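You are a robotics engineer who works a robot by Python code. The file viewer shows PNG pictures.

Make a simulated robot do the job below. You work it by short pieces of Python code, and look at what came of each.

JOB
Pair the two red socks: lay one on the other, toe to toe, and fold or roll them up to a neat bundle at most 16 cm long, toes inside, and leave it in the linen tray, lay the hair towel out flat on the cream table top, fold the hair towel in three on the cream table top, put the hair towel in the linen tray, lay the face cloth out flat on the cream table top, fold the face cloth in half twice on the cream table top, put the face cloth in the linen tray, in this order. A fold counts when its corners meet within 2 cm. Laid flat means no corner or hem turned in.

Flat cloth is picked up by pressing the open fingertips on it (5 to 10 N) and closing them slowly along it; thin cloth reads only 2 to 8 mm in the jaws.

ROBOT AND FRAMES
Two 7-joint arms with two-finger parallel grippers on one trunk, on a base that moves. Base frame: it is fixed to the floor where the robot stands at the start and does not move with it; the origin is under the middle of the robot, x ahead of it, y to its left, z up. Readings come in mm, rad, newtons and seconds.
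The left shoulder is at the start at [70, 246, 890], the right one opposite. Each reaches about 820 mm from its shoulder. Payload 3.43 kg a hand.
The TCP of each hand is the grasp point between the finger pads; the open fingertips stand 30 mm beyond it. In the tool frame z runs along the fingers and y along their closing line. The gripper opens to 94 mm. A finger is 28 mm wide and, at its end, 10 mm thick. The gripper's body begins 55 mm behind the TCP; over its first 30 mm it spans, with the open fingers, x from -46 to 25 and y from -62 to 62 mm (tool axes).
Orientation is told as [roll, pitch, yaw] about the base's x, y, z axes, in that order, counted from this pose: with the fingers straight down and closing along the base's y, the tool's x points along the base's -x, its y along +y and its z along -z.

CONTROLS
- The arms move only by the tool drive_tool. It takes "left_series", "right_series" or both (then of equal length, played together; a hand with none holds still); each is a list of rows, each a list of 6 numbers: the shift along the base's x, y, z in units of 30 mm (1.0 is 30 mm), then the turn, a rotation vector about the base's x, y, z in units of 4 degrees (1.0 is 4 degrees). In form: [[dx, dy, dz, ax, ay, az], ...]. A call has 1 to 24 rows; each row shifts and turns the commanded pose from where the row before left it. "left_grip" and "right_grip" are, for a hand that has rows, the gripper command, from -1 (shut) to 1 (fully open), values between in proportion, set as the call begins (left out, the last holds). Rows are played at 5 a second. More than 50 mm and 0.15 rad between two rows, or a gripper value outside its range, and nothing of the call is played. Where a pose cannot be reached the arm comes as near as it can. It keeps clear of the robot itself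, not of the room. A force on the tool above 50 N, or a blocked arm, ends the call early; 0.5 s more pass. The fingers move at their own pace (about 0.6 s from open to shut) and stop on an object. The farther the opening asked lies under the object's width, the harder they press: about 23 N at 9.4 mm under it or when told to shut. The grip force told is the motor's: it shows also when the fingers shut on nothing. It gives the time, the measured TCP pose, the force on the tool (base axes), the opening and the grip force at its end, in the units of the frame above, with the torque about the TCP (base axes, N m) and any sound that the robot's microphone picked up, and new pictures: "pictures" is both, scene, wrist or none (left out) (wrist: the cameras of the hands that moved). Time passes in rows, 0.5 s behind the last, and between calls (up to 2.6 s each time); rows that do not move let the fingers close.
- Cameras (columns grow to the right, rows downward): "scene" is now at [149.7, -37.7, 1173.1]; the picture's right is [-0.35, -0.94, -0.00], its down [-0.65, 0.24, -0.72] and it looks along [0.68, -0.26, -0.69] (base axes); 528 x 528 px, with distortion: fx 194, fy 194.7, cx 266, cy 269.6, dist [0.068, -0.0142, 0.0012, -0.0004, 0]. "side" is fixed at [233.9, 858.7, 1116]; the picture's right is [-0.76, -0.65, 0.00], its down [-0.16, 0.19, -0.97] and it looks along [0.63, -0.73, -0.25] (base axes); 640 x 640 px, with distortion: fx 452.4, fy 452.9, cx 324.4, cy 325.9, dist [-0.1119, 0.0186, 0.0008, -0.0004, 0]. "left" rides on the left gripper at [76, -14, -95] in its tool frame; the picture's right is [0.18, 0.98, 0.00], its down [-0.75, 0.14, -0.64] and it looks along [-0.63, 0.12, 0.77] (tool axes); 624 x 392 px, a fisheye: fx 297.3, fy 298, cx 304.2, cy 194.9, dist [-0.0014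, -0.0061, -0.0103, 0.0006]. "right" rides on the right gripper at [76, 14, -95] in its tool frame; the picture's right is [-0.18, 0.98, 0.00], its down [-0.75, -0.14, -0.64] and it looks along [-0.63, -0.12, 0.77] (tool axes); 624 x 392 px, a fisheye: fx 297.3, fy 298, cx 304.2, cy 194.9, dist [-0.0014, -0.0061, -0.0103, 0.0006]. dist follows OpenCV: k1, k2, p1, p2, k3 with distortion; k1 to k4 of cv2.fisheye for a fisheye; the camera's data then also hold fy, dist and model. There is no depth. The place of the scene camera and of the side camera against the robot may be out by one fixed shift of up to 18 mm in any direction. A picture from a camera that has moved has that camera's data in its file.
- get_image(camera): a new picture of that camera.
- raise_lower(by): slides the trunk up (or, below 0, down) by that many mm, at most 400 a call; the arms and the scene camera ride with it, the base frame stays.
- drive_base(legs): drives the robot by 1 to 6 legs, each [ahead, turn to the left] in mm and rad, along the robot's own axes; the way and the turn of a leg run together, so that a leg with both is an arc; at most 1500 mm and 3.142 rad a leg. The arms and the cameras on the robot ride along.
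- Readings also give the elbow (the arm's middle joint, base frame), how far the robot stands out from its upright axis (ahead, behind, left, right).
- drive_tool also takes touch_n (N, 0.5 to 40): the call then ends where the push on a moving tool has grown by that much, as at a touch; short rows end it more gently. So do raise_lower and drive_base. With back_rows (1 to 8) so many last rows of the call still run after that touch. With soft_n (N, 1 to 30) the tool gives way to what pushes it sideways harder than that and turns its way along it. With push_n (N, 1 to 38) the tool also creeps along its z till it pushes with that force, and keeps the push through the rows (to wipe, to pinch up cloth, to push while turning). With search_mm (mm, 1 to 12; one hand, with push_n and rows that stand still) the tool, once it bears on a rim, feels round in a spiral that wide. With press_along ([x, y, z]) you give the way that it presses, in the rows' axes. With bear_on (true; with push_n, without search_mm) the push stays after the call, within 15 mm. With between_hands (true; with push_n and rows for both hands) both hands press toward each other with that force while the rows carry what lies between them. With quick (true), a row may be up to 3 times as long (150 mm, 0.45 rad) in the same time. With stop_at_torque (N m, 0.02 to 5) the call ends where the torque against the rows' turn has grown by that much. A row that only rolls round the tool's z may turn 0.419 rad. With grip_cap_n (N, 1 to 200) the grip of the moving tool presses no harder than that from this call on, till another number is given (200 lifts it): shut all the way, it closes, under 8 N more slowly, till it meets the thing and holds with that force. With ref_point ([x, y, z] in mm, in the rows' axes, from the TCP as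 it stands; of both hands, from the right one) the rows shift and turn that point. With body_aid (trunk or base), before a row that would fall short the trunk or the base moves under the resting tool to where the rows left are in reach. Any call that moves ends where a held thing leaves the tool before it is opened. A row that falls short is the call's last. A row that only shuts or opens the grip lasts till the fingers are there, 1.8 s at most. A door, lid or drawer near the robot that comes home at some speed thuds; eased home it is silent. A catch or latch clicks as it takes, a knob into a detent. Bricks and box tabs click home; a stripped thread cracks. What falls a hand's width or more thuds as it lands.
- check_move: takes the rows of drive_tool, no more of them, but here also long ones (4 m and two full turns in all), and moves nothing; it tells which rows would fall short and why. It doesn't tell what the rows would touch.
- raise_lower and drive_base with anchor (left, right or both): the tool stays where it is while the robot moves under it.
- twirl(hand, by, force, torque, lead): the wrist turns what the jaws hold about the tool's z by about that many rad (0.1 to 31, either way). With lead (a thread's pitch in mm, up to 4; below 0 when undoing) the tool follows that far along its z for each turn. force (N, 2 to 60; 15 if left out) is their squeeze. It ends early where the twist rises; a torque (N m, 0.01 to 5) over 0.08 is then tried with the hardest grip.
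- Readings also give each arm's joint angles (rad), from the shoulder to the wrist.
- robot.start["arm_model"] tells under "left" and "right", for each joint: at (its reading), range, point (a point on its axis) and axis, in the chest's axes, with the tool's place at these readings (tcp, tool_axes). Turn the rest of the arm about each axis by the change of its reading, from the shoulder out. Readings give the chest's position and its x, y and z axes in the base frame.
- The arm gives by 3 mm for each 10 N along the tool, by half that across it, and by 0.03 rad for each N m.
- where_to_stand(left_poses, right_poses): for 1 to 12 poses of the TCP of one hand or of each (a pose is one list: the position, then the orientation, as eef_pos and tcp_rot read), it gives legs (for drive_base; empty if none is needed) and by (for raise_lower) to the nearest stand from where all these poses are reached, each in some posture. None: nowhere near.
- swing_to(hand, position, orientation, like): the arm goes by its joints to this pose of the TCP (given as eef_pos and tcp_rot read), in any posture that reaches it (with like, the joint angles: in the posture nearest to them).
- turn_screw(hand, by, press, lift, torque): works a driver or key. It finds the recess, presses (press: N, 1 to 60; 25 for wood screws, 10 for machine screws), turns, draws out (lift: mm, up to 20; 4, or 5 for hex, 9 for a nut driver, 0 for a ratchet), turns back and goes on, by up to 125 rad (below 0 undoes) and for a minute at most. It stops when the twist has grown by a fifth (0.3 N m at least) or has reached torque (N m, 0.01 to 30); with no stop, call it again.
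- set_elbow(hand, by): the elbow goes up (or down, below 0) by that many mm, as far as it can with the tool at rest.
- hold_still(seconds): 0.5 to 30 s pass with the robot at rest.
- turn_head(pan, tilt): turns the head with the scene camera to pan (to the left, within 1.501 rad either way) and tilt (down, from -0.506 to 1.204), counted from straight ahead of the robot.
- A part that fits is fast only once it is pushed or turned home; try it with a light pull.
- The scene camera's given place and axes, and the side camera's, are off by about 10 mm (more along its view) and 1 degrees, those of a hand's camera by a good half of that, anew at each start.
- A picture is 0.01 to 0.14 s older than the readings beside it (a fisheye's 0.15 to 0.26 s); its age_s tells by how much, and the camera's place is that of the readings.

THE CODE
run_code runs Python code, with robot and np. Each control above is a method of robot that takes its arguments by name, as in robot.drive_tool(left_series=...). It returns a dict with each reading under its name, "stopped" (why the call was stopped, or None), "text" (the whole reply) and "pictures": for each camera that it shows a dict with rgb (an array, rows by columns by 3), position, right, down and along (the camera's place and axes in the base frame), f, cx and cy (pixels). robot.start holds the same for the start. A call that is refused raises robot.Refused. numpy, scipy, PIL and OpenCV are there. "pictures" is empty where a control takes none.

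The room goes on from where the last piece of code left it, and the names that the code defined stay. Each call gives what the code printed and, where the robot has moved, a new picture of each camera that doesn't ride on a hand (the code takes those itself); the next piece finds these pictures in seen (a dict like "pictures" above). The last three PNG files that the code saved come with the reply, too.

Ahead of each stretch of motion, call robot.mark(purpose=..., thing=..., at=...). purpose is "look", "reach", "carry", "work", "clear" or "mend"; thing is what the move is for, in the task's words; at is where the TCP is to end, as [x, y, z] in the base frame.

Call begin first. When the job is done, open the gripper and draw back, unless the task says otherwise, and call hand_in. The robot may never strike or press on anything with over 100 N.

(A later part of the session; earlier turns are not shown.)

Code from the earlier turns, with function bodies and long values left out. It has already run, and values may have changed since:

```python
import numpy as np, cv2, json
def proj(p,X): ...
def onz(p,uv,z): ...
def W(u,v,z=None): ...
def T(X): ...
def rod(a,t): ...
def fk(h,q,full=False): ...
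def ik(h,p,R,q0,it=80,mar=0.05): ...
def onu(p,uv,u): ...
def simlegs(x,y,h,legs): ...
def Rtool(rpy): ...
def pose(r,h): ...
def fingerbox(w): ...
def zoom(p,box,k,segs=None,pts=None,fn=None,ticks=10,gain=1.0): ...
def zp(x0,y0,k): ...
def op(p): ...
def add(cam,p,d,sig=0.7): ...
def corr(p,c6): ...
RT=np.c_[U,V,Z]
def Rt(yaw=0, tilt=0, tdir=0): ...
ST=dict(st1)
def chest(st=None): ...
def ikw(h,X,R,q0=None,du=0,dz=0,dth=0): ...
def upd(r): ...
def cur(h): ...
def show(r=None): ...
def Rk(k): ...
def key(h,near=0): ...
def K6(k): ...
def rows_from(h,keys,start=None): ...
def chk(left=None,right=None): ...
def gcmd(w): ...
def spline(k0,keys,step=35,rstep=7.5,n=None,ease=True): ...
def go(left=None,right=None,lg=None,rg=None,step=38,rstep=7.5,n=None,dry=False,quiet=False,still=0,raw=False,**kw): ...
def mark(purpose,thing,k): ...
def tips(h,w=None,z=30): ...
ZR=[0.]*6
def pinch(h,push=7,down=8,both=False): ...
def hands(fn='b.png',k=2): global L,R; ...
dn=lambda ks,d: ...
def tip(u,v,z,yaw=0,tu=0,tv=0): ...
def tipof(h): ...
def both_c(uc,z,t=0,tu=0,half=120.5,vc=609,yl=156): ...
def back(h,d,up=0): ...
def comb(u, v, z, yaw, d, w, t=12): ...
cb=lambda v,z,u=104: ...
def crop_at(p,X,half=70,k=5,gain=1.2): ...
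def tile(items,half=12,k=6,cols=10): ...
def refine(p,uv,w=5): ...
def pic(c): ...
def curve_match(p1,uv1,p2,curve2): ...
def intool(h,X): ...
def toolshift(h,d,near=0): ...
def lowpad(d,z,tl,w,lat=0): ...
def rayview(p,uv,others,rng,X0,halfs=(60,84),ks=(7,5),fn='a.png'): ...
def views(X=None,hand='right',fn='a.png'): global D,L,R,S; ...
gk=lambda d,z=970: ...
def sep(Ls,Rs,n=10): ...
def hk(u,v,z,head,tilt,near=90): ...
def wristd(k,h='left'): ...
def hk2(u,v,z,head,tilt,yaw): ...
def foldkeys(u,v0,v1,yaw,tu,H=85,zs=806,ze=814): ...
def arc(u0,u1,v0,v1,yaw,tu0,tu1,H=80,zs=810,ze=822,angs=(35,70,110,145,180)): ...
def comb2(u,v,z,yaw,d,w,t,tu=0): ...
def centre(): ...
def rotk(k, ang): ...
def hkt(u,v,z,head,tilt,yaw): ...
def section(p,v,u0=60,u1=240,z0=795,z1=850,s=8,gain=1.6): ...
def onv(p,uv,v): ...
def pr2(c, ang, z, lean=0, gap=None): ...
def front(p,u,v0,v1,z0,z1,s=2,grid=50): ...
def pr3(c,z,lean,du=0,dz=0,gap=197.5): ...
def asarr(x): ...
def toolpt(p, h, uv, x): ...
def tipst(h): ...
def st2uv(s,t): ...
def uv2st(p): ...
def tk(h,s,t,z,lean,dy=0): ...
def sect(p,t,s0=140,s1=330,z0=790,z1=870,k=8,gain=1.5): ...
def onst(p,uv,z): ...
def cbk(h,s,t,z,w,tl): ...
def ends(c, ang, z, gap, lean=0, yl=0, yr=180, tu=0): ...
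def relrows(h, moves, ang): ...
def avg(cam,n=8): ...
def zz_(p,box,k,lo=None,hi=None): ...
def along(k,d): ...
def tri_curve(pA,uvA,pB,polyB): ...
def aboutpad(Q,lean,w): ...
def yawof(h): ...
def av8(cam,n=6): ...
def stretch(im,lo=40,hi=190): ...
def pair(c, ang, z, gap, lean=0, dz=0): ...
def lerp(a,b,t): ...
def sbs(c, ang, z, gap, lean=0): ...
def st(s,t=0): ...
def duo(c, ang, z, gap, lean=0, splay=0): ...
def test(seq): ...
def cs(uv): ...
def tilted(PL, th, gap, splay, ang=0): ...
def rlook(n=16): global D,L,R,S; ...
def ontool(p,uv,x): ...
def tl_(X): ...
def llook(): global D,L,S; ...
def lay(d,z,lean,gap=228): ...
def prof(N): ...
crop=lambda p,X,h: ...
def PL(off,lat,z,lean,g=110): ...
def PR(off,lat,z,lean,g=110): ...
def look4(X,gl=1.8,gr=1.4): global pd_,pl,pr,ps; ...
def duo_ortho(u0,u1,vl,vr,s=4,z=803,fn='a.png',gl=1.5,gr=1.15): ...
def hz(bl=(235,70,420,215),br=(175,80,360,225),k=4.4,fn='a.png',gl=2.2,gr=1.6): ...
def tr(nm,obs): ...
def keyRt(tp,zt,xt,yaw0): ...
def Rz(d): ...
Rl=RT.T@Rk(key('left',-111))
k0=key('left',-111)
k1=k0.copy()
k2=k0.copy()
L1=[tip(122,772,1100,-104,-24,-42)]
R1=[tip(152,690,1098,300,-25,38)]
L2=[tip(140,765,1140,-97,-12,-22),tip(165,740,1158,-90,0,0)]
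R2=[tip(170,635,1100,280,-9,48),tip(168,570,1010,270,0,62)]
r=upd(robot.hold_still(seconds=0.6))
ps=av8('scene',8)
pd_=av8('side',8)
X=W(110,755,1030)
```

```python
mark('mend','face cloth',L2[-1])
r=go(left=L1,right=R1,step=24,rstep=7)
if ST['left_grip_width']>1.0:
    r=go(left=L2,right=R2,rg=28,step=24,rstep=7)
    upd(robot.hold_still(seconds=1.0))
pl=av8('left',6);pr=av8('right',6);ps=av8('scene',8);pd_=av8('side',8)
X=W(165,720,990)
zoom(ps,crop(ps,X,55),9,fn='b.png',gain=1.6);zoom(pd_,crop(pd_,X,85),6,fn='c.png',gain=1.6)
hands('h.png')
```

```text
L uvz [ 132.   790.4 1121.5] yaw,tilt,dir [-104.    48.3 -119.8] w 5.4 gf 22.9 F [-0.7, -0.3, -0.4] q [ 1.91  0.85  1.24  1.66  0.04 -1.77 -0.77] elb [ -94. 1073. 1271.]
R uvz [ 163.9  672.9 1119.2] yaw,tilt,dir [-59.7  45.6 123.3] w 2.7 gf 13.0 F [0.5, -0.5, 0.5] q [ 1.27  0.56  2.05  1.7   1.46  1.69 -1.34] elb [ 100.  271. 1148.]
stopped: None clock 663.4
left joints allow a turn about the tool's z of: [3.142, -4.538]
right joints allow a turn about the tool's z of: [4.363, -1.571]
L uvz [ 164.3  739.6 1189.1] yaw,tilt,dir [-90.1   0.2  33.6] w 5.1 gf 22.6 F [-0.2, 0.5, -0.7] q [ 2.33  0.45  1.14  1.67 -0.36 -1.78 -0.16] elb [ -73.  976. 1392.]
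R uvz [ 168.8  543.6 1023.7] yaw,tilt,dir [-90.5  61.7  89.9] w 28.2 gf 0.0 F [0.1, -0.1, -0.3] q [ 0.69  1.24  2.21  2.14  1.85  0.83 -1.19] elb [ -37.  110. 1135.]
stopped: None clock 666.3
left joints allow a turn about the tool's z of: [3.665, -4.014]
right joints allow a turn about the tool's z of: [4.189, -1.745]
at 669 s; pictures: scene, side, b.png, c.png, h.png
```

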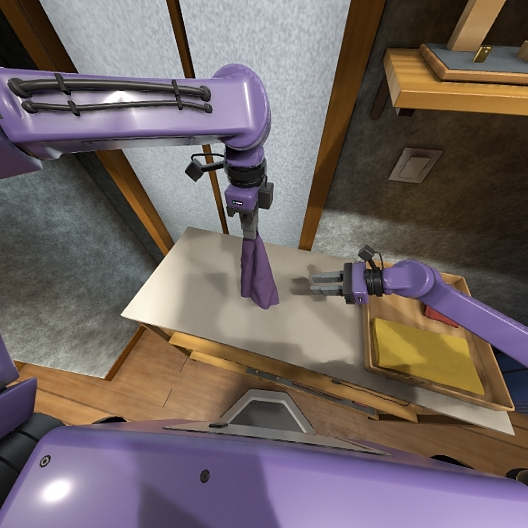

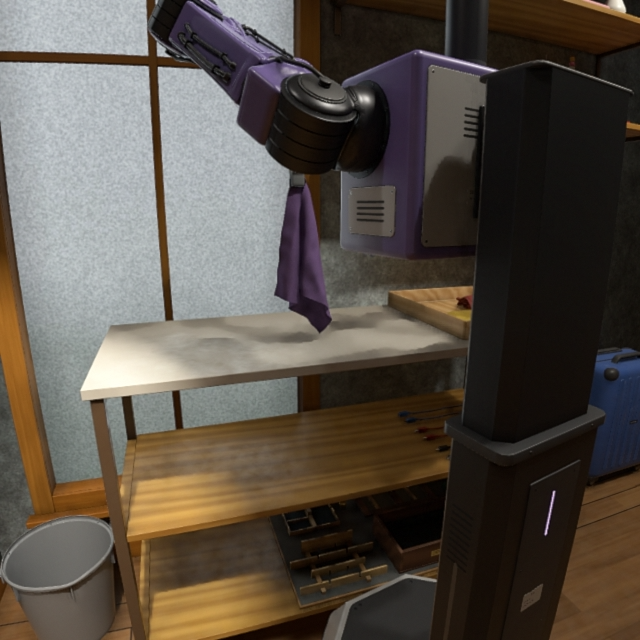

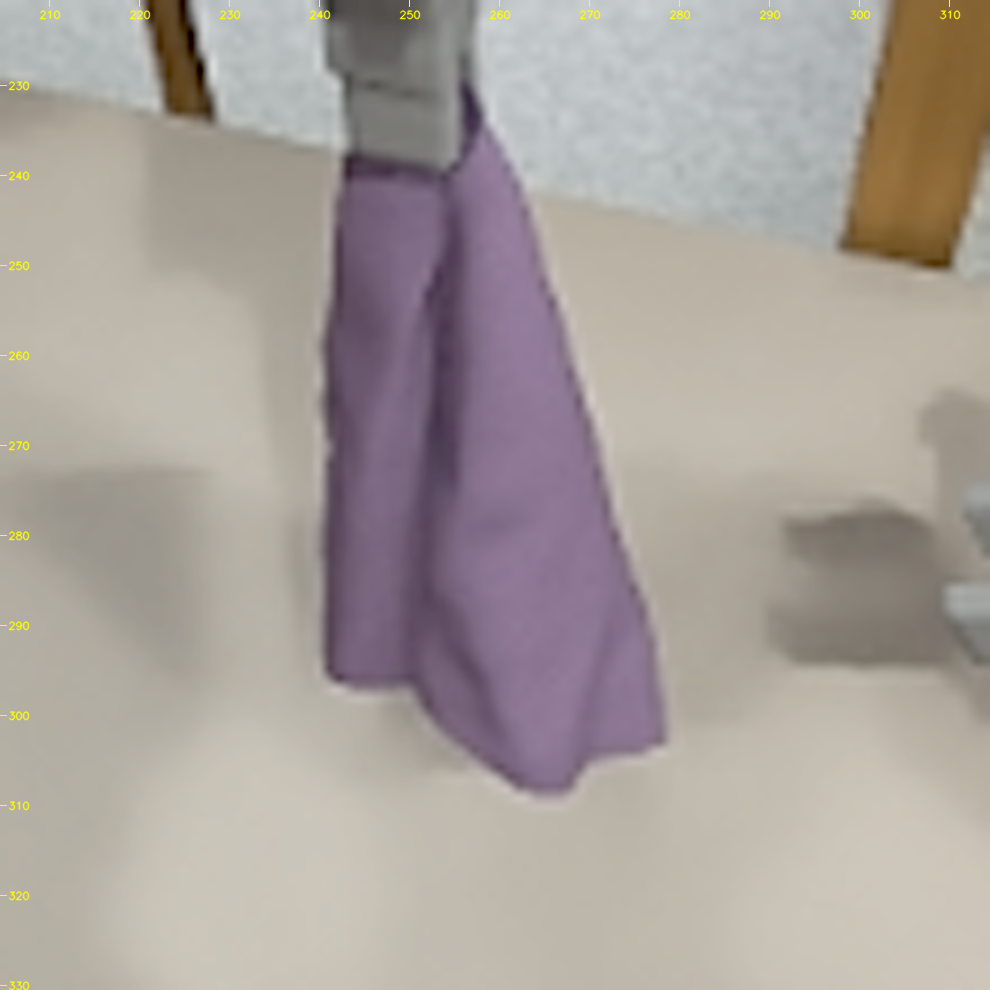

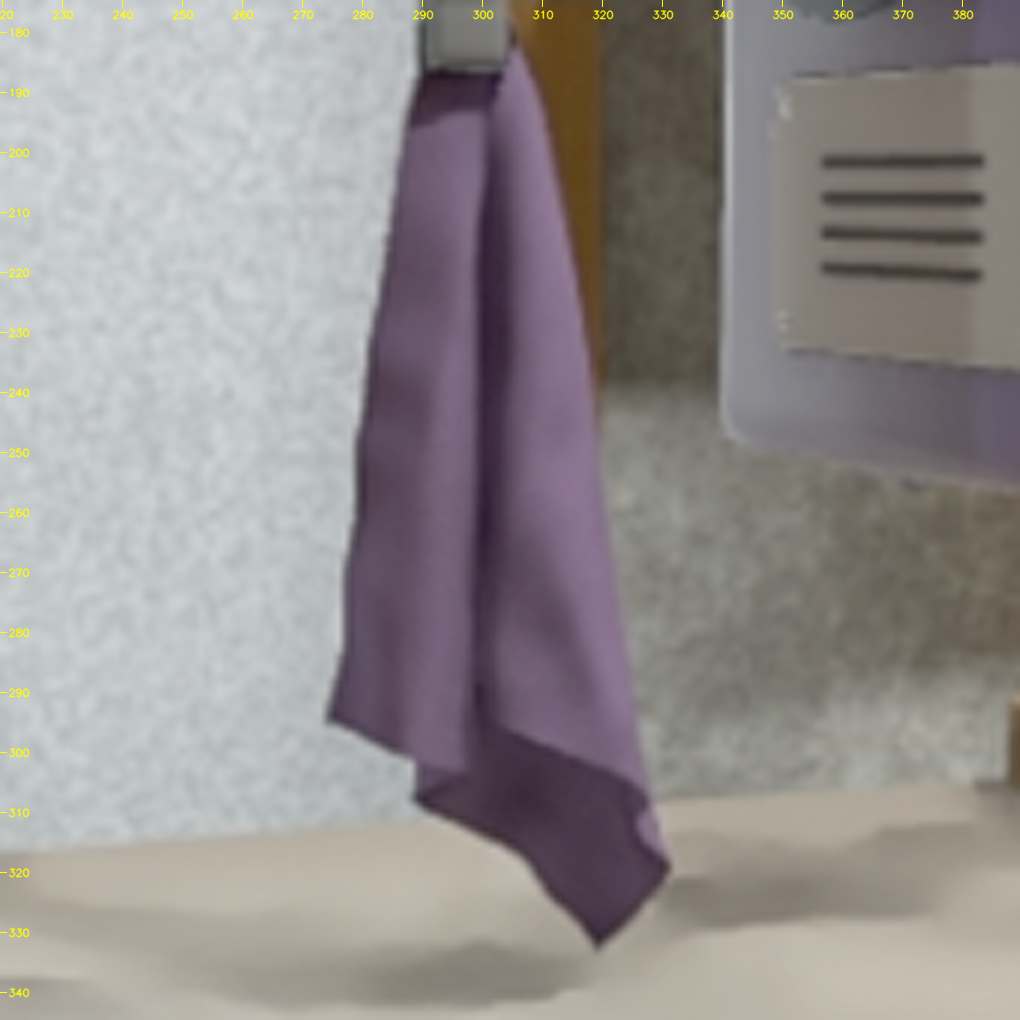

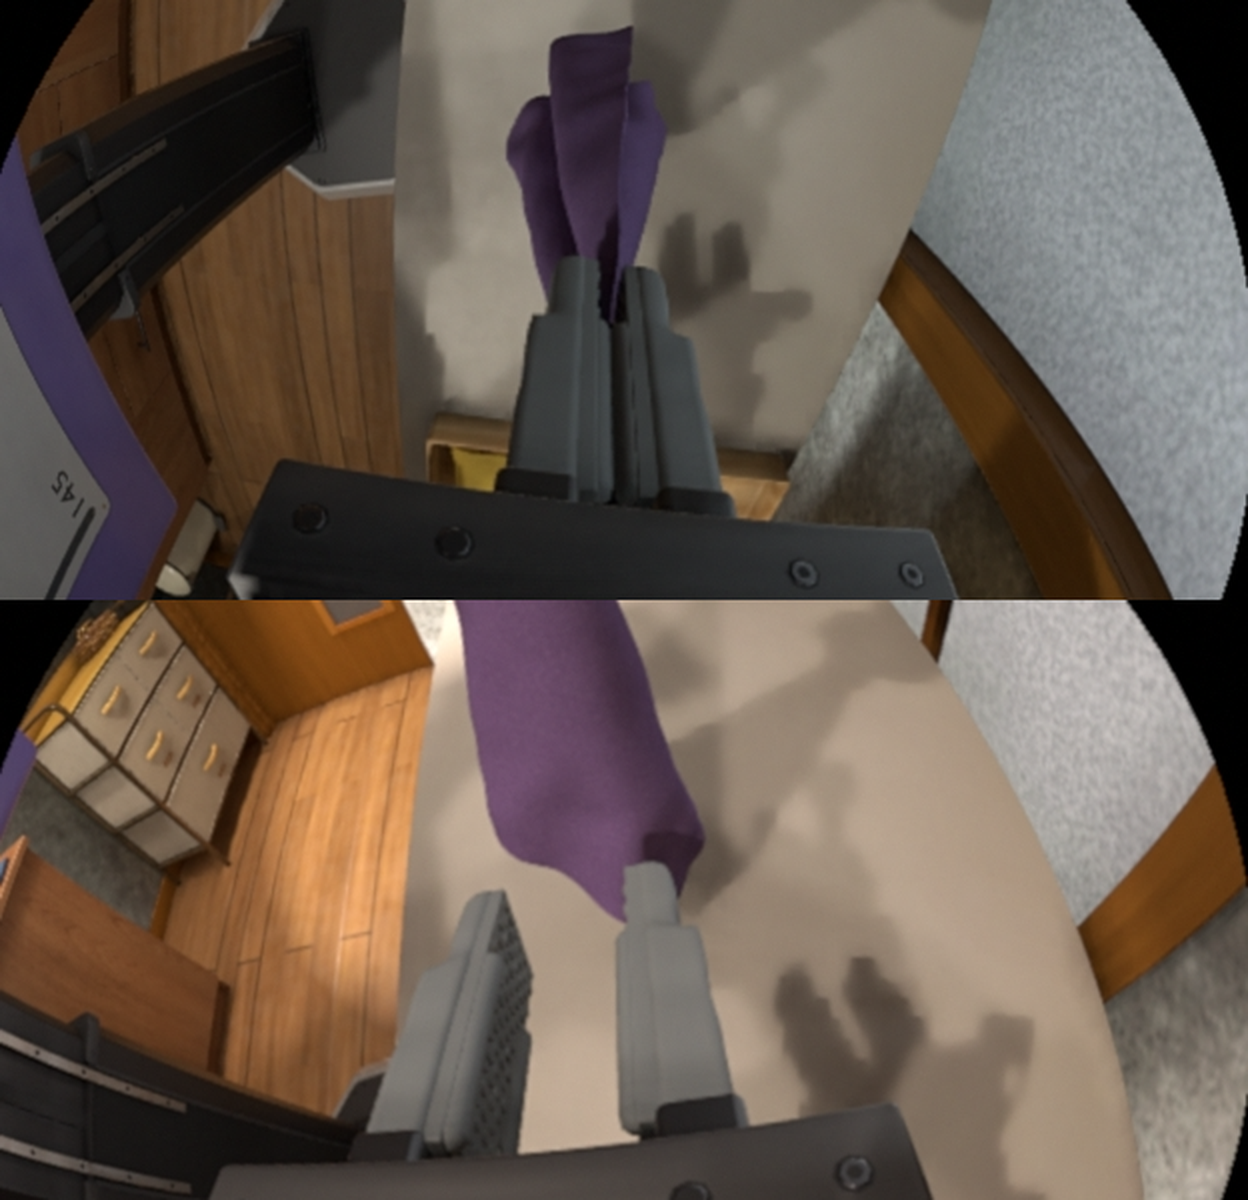

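```python
pl=av8('left',10);pd_=av8('side',12)
zoom(pl,(240,0,350,175),7,fn='a.png',gain=2.4)
zoom(pd_,(268,255,338,338),14,fn='b.png',gain=2.2)
zoom(av8('right',6),(215,0,370,175),6,fn='c.png',gain=1.7)
```

```text
at 669 s; pictures: a.png, b.png, c.png
```

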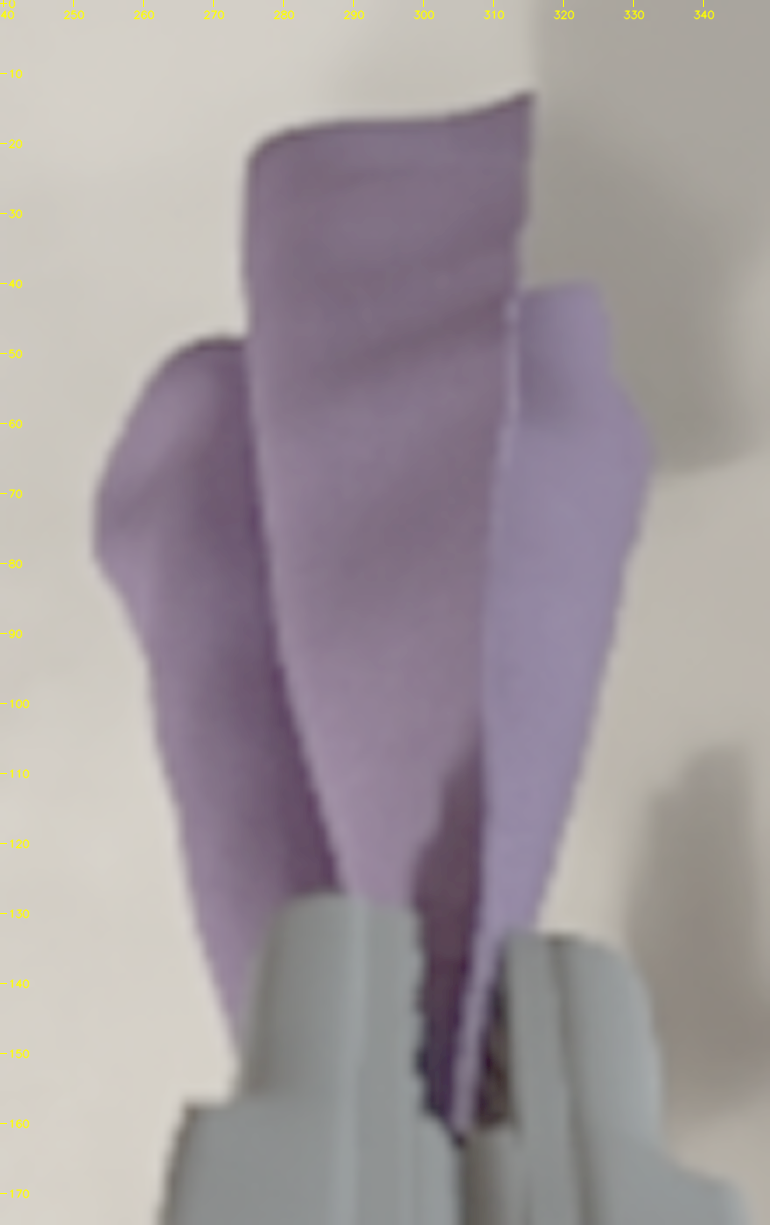

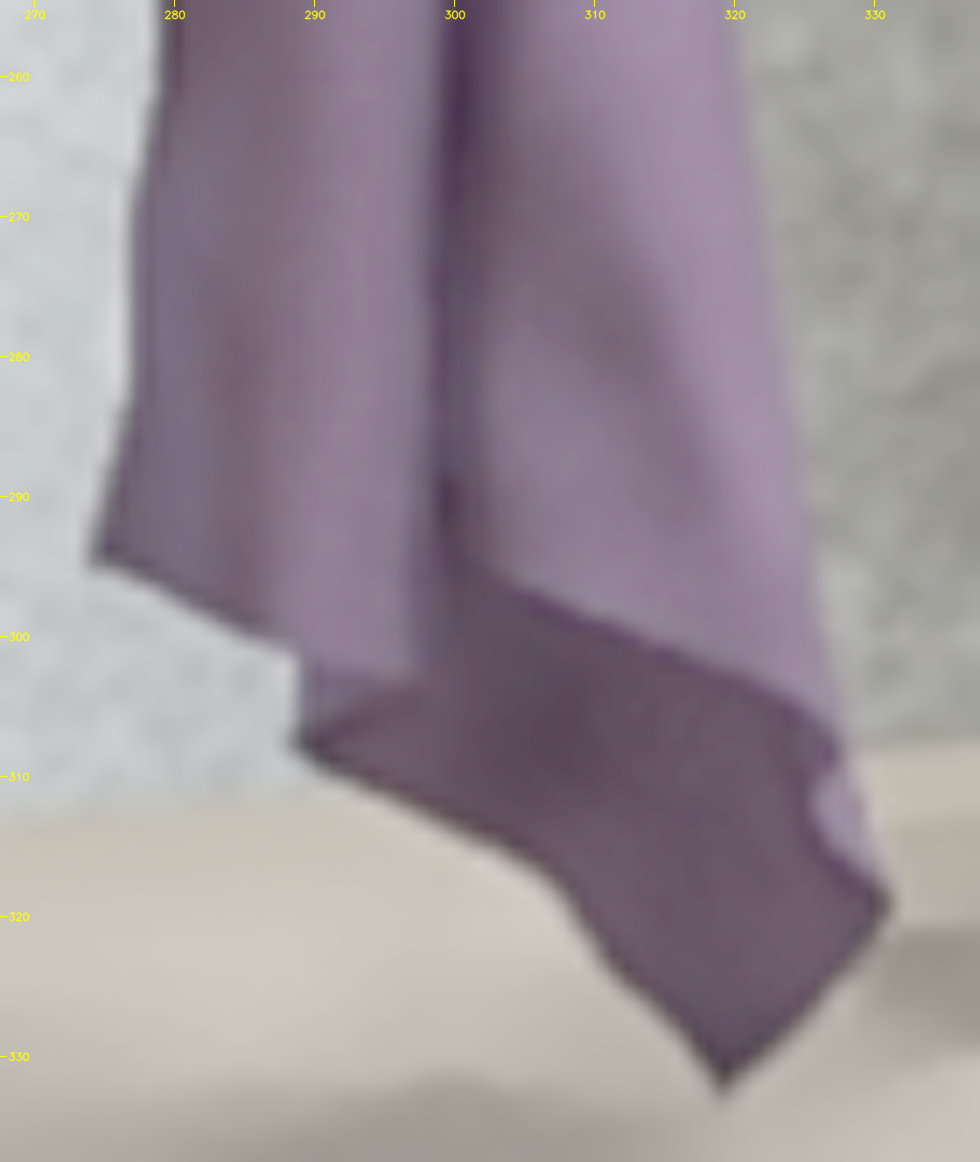

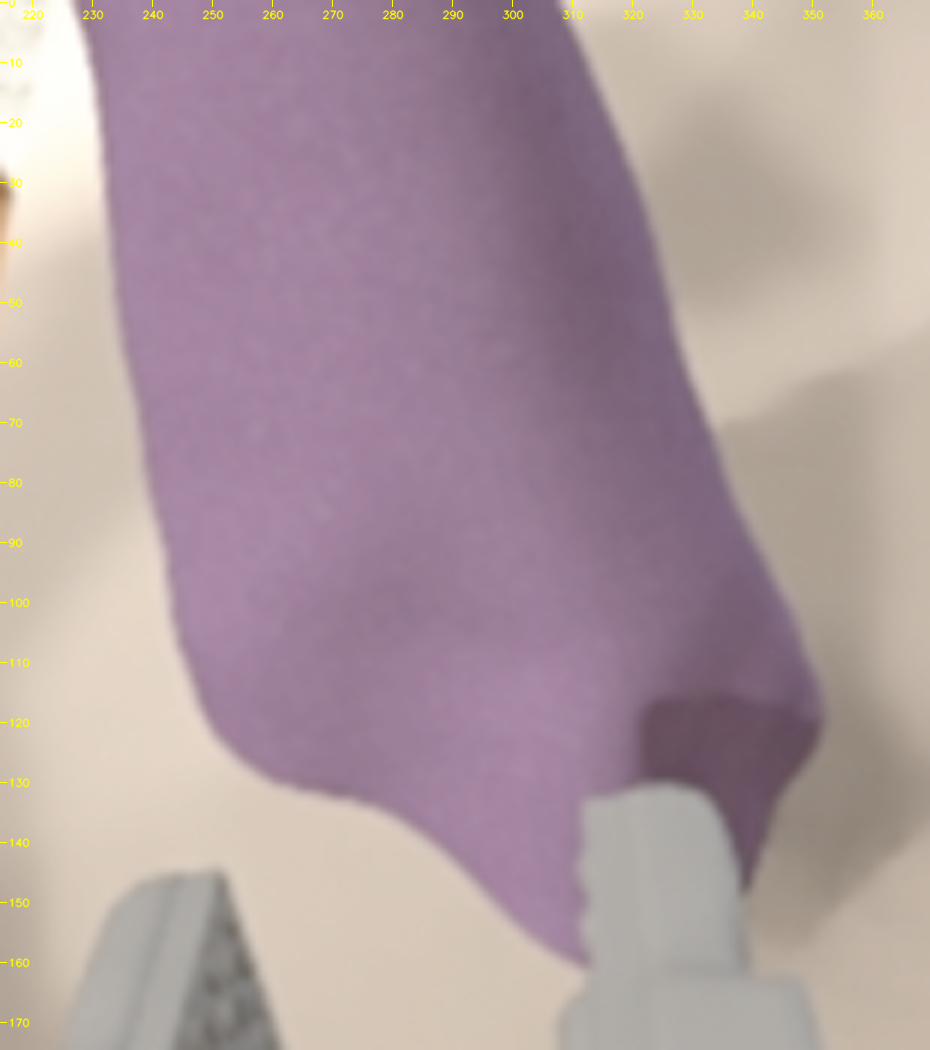

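```python
def kdir(tp,head,tilt,camup,near):
    # fingers toward heading 'head' with given tilt, closing axis level
    h=np.radians(head);yaw=head+(180 if camup else 0);yaw+=360*np.round((near-yaw)/360)
    return tip(*tp,yaw,tilt*np.cos(h),tilt*np.sin(h))
kl2=kdir((175,745,1165),68,64,True,-110)
kr2=kdir((185,600,935),100,68,True,280)
print(kl2.round(),kr2.round(),(RT.T@Rk(kl2)).round(2))
r=go(left=[kl2],right=[kr2],dry=True,step=24,rstep=6.5)
if 'every row' in r['text']:
    mark('mend','face cloth',kl2)
    r=go(left=[kl2],right=[kr2],step=24,rstep=6.5)
    upd(robot.hold_still(seconds=1.0))
    pl=av8('left',6);pr=av8('right',6);ps=av8('scene',8);pd_=av8('side',8)
    X=W(165,730,990)
    zoom(ps,crop(ps,X,55),9,fn='b.png',gain=1.6);zoom(pd_,crop(pd_,X,85),6,fn='c.png',gain=1.8)
    hands('h.png')
```

```text
[ 165.  720. 1178. -112.   24.   59.] [190. 573. 946. 280. -12.  67.] [[ 0.16  0.93  0.34]
 [ 0.41 -0.37  0.83]
 [ 0.9  -0.   -0.44]]
13 rows: every row is in reach
L uvz [ 165.6  719.8 1177. ] yaw,tilt,dir [-111.7   63.9   68.2] w 1.7 gf 23.2 F [-0.3, 1.3, 0.3] q [ 2.51 -0.19  0.93  1.7  -0.56 -2.18  0.01] elb [ -68.  798. 1429.]
R uvz [190.9 571.4 945.3] yaw,tilt,dir [-79.8  68.  100.1] w 28.2 gf 0.0 F [0.2, -0.1, 0.6] q [ 0.64  0.96  2.14  1.78  1.95  1.02 -1.68] elb [ -10.  159. 1072.]
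stopped: None clock 672.5
left joints allow a turn about the tool's z of: [3.491, -0.349]
right joints allow a turn about the tool's z of: [5.061, -1.396]
at 677 s; pictures: scene, side, b.png, c.png, h.png
```

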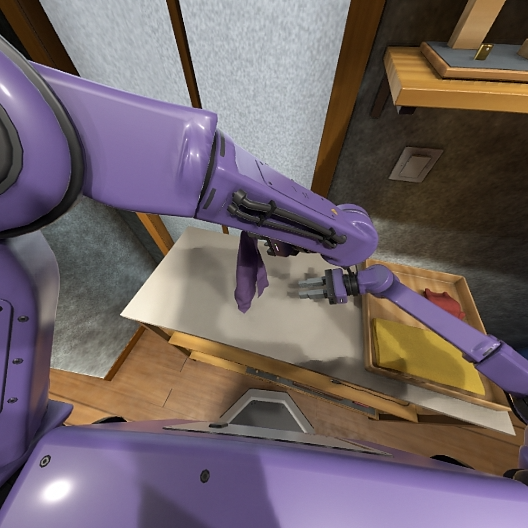

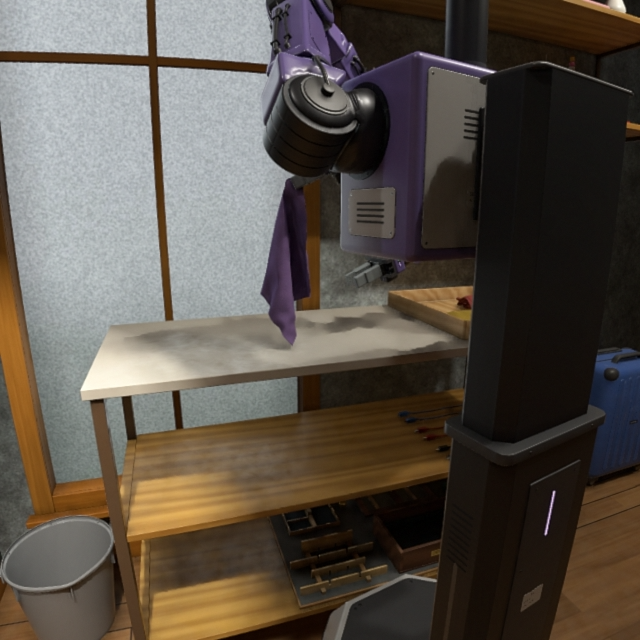

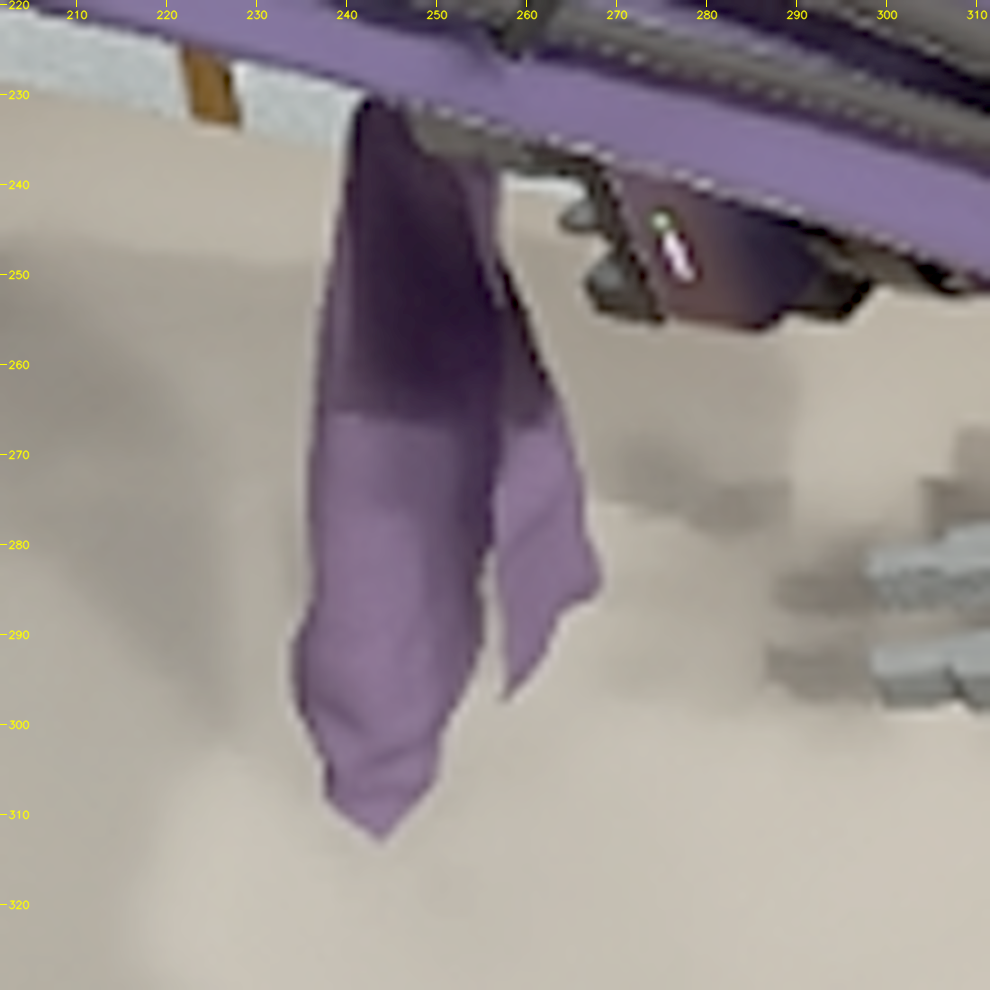

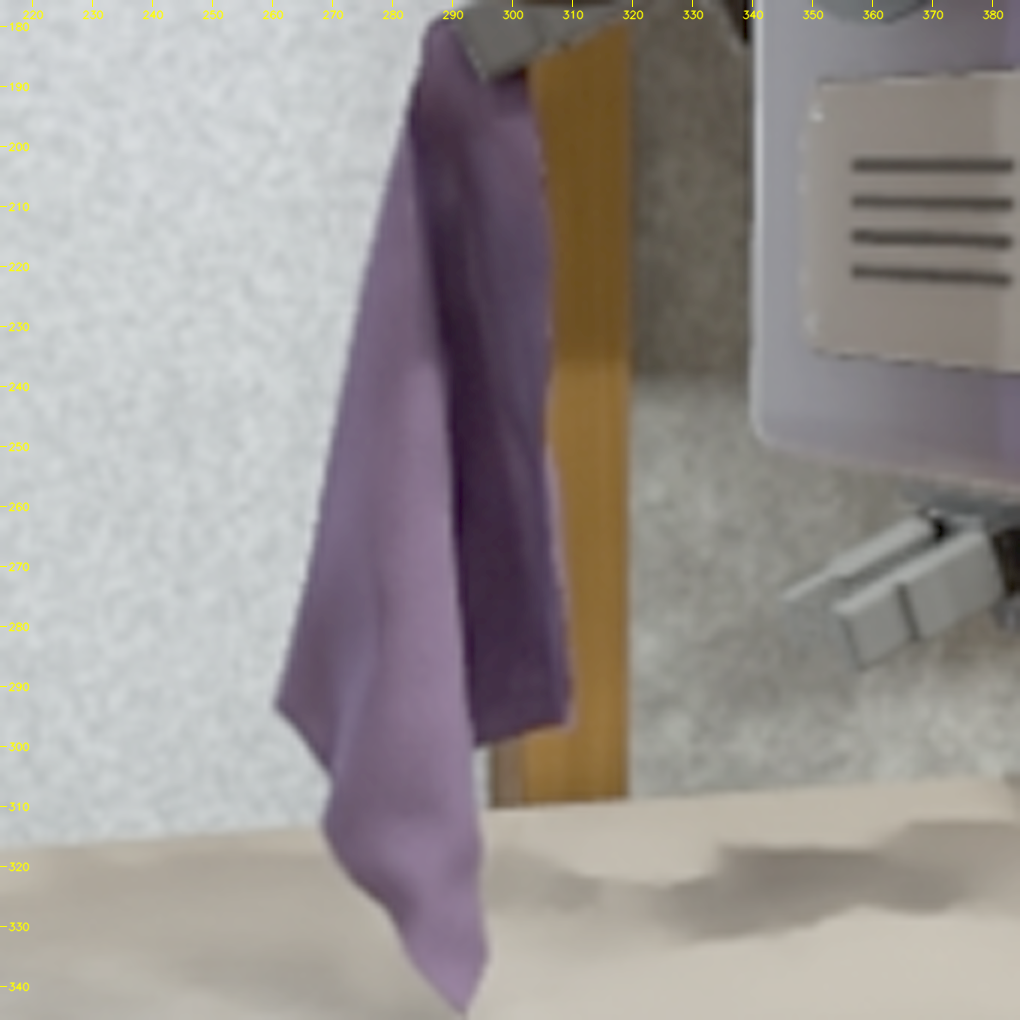

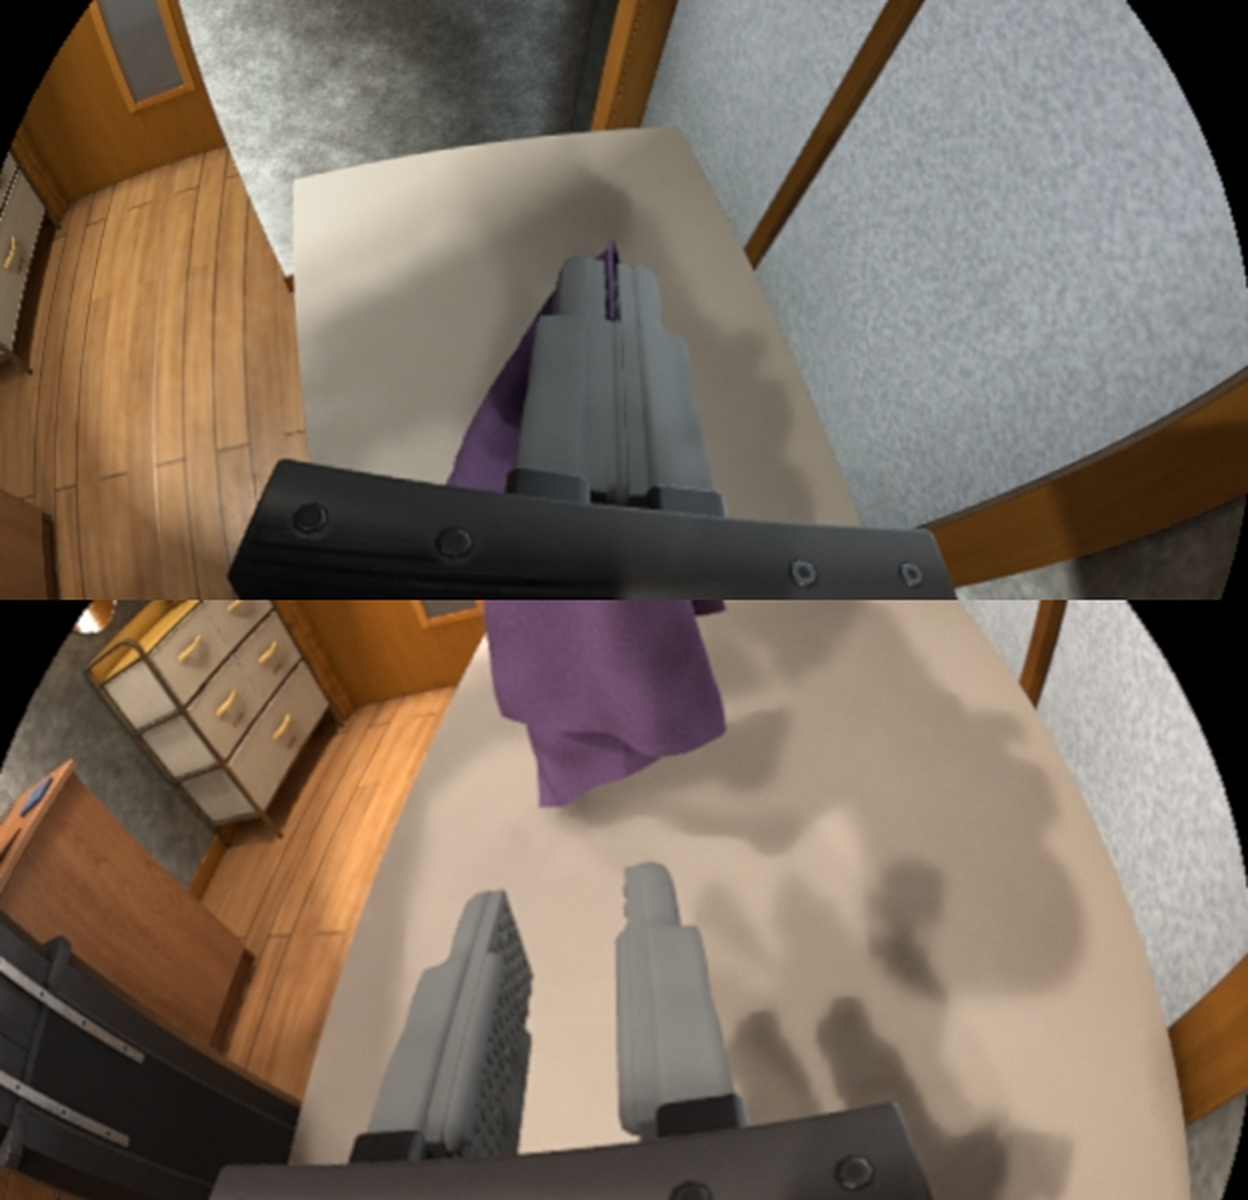

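```python
pr=av8('right',10);ps=av8('scene',14);pd_=av8('side',12)
zoom(pr,(230,0,380,115),8,fn='a.png',gain=2.0)
zoom(ps,(228,255,275,318),16,fn='b.png',gain=1.8)
zoom(pd_,(255,255,320,350),11,fn='c.png',gain=2.4)
```

```text
at 677 s; pictures: a.png, b.png, c.png
```

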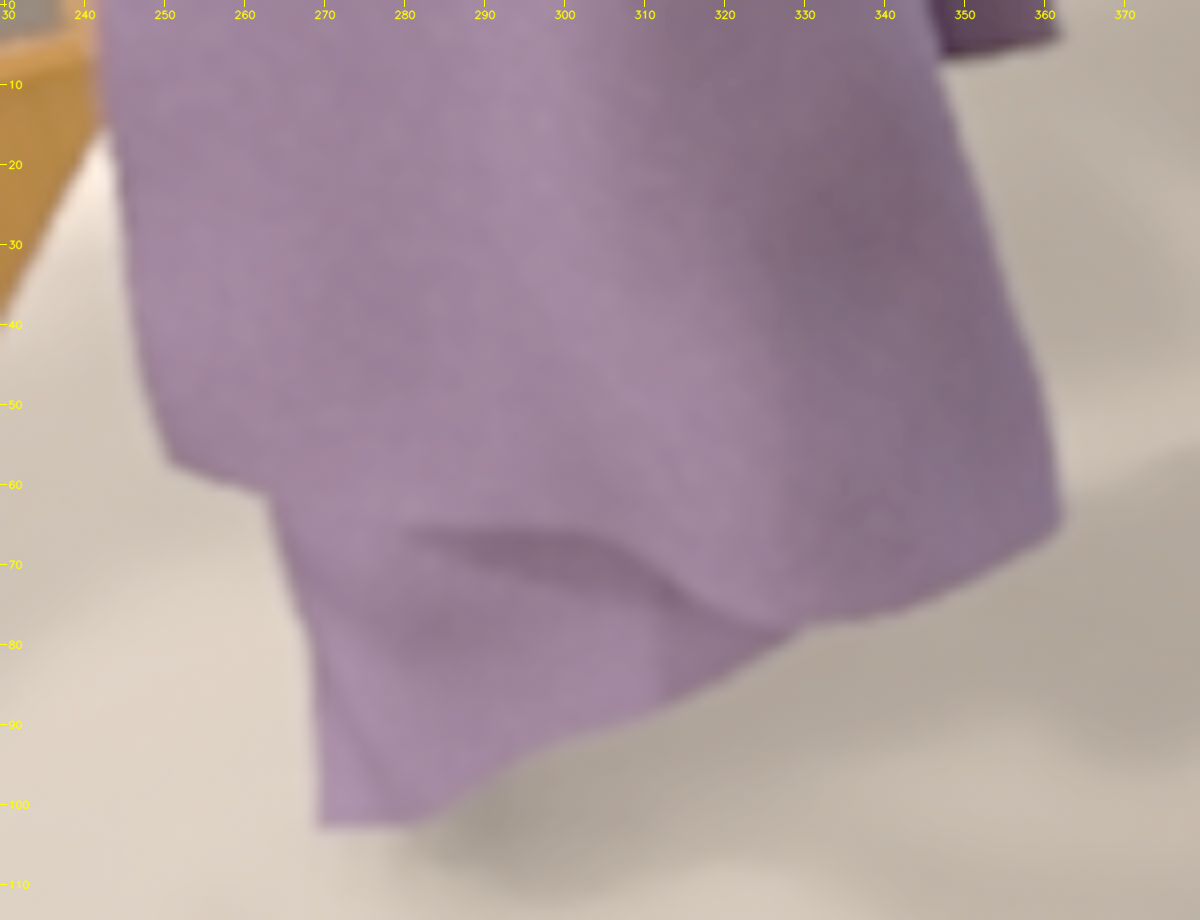

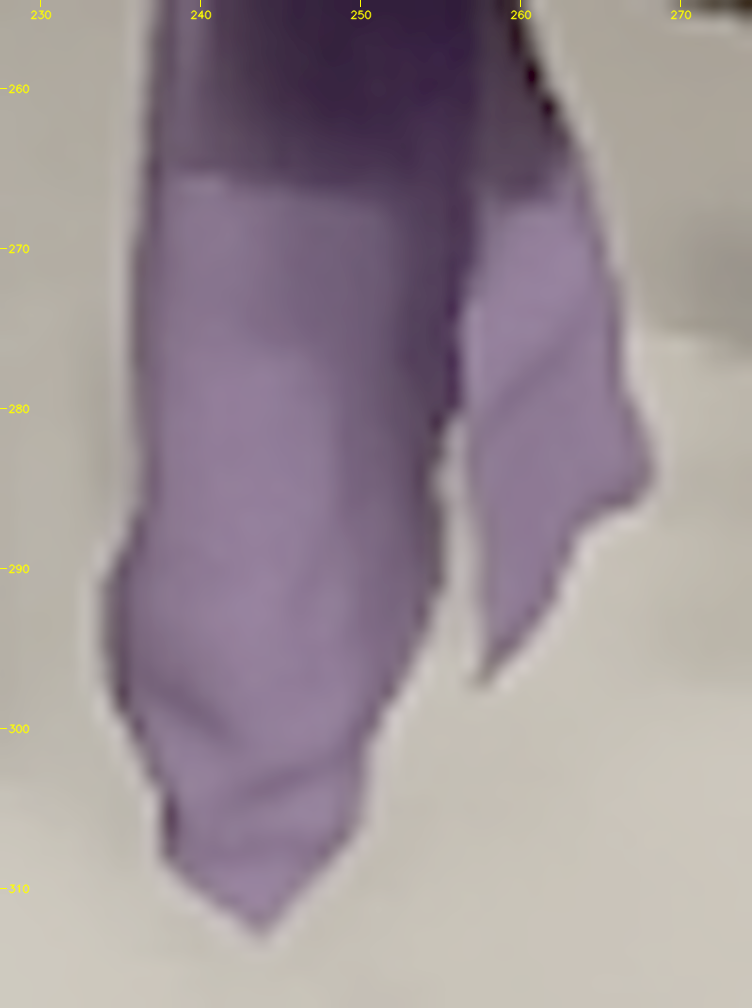

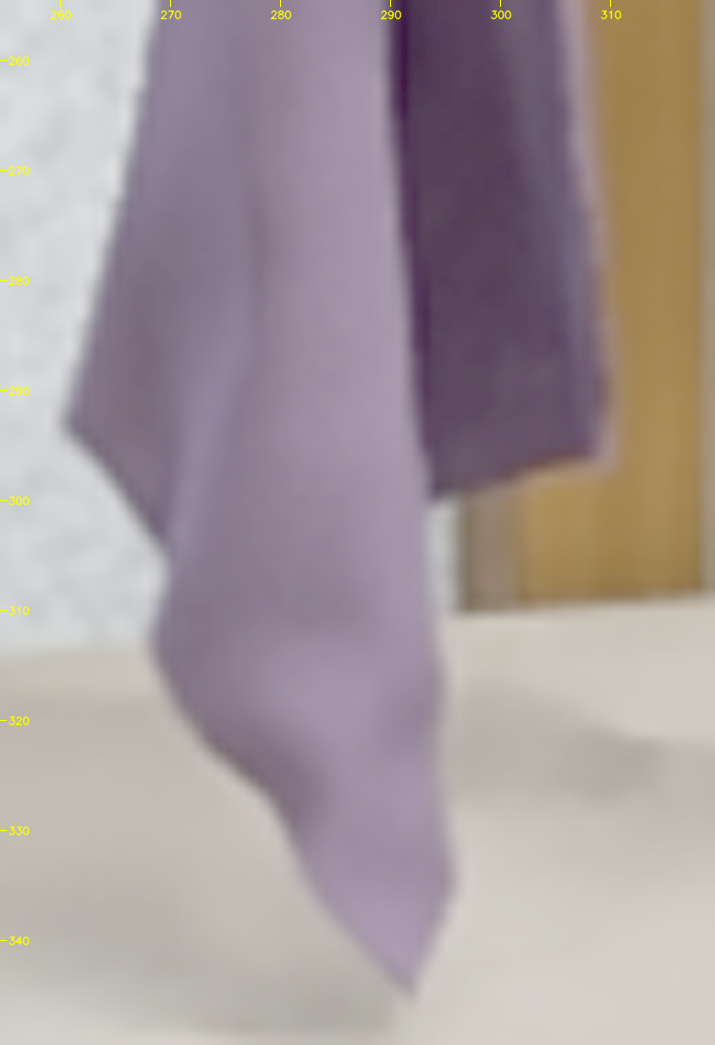

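```python
B_=tr('B',[(pr,(250.5,57.5)),(ps,(257.5,297.3))])
print({nm:np.round(proj(p,W(*B_)),1) for nm,p in (('side',pd_),)})
H1=tr('bottom hem 1',[(pr,(280,65.5)),(ps,(262,291.5))])
tr('bottom hem 2',[(pr,(304,66.5)),(ps,(263.5,287.5))])
tr('bottom hem 3',[(pr,(328,78)),(ps,(268,285))])
H2=tr('up hem',[(pr,(242,5)),(ps,(256.5,286))])
tr('bottom corner',[(pr,(269.5,103)),(ps,(243.7,313)),(pd_,(292,345))])
tr('NL',[(pr,(362,5)),(pd_,(260.3,293))])
print(T(onz(pr,(242,5),935)),T(onz(pr,(242,5),950)))
```

```text
B [132.  721.5 914.4] [0.4 0.1]
{'side': array([[308.9, 296.1]])}
bottom hem 1 [158.4 713.9 908.5] [1.5 0.4]
bottom hem 2 [177.1 714.4 904.4] [0.7 0.2]
bottom hem 3 [195.6 704.  897.9] [0.8 0.2]
up hem [140.7 725.1 964.9] [2.9 0.7]
bottom corner [111.2 769.7 809.8] [0.8 0.3 0.6]
NL [228.2 814.  909.3] [0.7 0.3]
[[112.21856534 790.30929224 935.        ]] [[126.24829166 755.84616756 950.        ]]
at 677 s; pictures: none, as the robot has not moved
```

```python
kl0=key('left',-112);tl0=along(kl0,30)[:3]
for psi,tl1,hd,tlt in [(25,(215,775,1168),22,62),(30,(212,785,1168),27,62),(30,(212,785,1168),27,55)]:
    tl1=np.array(tl1,float)
    kl3=kdir(tl1,68+psi,64,True,-90)
    B1=tl1+Rz(psi)@(B_-tl0)
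    kq=kdir(B1,hd,tlt,True,200);Rq=RT.T@Rk(kq)
    kG=kq.copy();kG[:3]+=Rq@np.array([13,0,22]);kP=along(kG,-62)
    kr0=key('right',280);kM=kdir((140,620,945),62,64,True,240)
    print(psi,B1.round(),kP.round(),test([((kl0+kl3)/2,kM),(kl3,kP),(kl3,kG)]))
```

```text
25 [185. 736. 919.] [134. 715. 963. 202.  57.  23.] every row is in reach
30 [186. 743. 919.] [136. 718. 963. 207.  55.  28.] every row is in reach
30 [186. 743. 919.] [141. 721. 969. 207.  49.  25.] every row is in reach
at 677 s; pictures: scene, side
```

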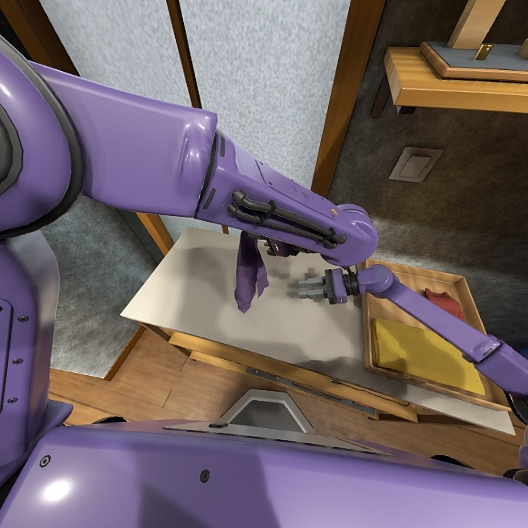

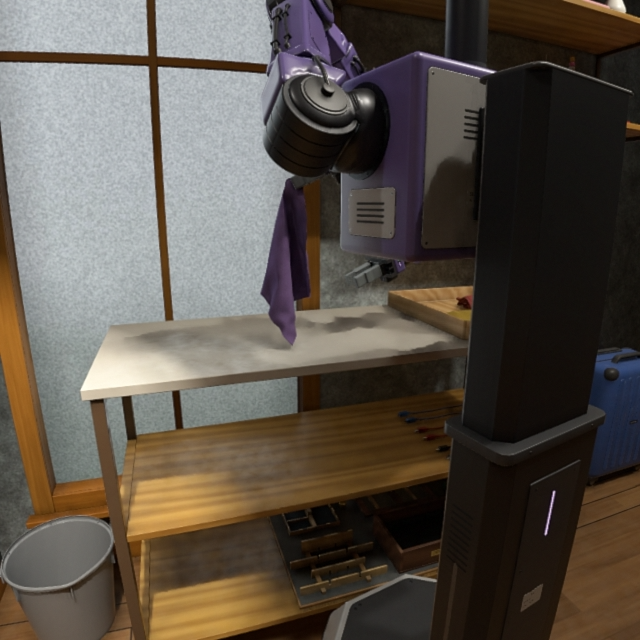

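```python
psi=30;tl1=np.array([212,785,1168.]);kl3=kdir(tl1,68+psi,64,True,-90);B1=tl1+Rz(psi)@(B_-tl0)
for hd,tlt in [(20,68),(22,65),(27,62)]:
    kq=kdir(B1,hd,tlt,True,200);Rq=RT.T@Rk(kq)
    kG=kq.copy();kG[:3]+=Rq@np.array([13,0,22]);kP=along(kG,-60)
    kM=kdir((135,630,945),60,68,True,240)
    t=test([((kl0+kl3)/2,kM),(kl3,kP),(kl3,kG)]);print(hd,tlt,t)
    if 'every row' in t: break
r=go(left=[(kl0+kl3)/2,kl3],right=[kM,kP],dry=True,step=24,rstep=7)
if 'every row' in r['text']:
    mark('mend','face cloth',kP)
    r=go(left=[(kl0+kl3)/2,kl3],right=[kM,kP],step=24,rstep=7)
    upd(robot.hold_still(seconds=1.0))
    pl=av8('left',3);pr=av8('right',8);ps=av8('scene',8);pd_=av8('side',8)
    X=W(*B1)
    zoom(ps,crop(ps,X,40),12,fn='b.png',gain=1.6);zoom(pd_,crop(pd_,X,50),9,fn='c.png',gain=2.0)
    zoom(pr,(190,0,400,220),5,fn='a.png',gain=1.7,ticks=20)
    for nm,p in (('scene',ps),('right',pr),('side',pd_)): print(nm,np.round(proj(p,X),1))
```

```text
20 68 every row is in reach
20 rows: every row is in reach
L uvz [ 214.8  759.5 1179.7] yaw,tilt,dir [-82.4  64.   97.8] w 1.7 gf 23.3 F [-0.7, -0.8, -1.0] q [ 2.26 -0.31  0.7   1.13 -0.02 -2.68  0.34] elb [ -19.  775. 1365.]
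R uvz [128.6 723.6 956. ] yaw,tilt,dir [-159.8   68.3   20.2] w 28.2 gf 0.0 F [0.0, -0.2, -0.5] q [ 0.06  0.09  2.11  2.03 -1.2   1.39  0.5 ] elb [-138.  361.  923.]
stopped: None clock 681.0
left joints allow a turn about the tool's z of: [3.491, 0.0]
right joints allow a turn about the tool's z of: [1.92, -5.061]
scene [[256.  281.3]]
right [[298.4 145.2]]
side [[293.4 290.7]]
at 682 s; pictures: scene, side, b.png, c.png, a.png
```

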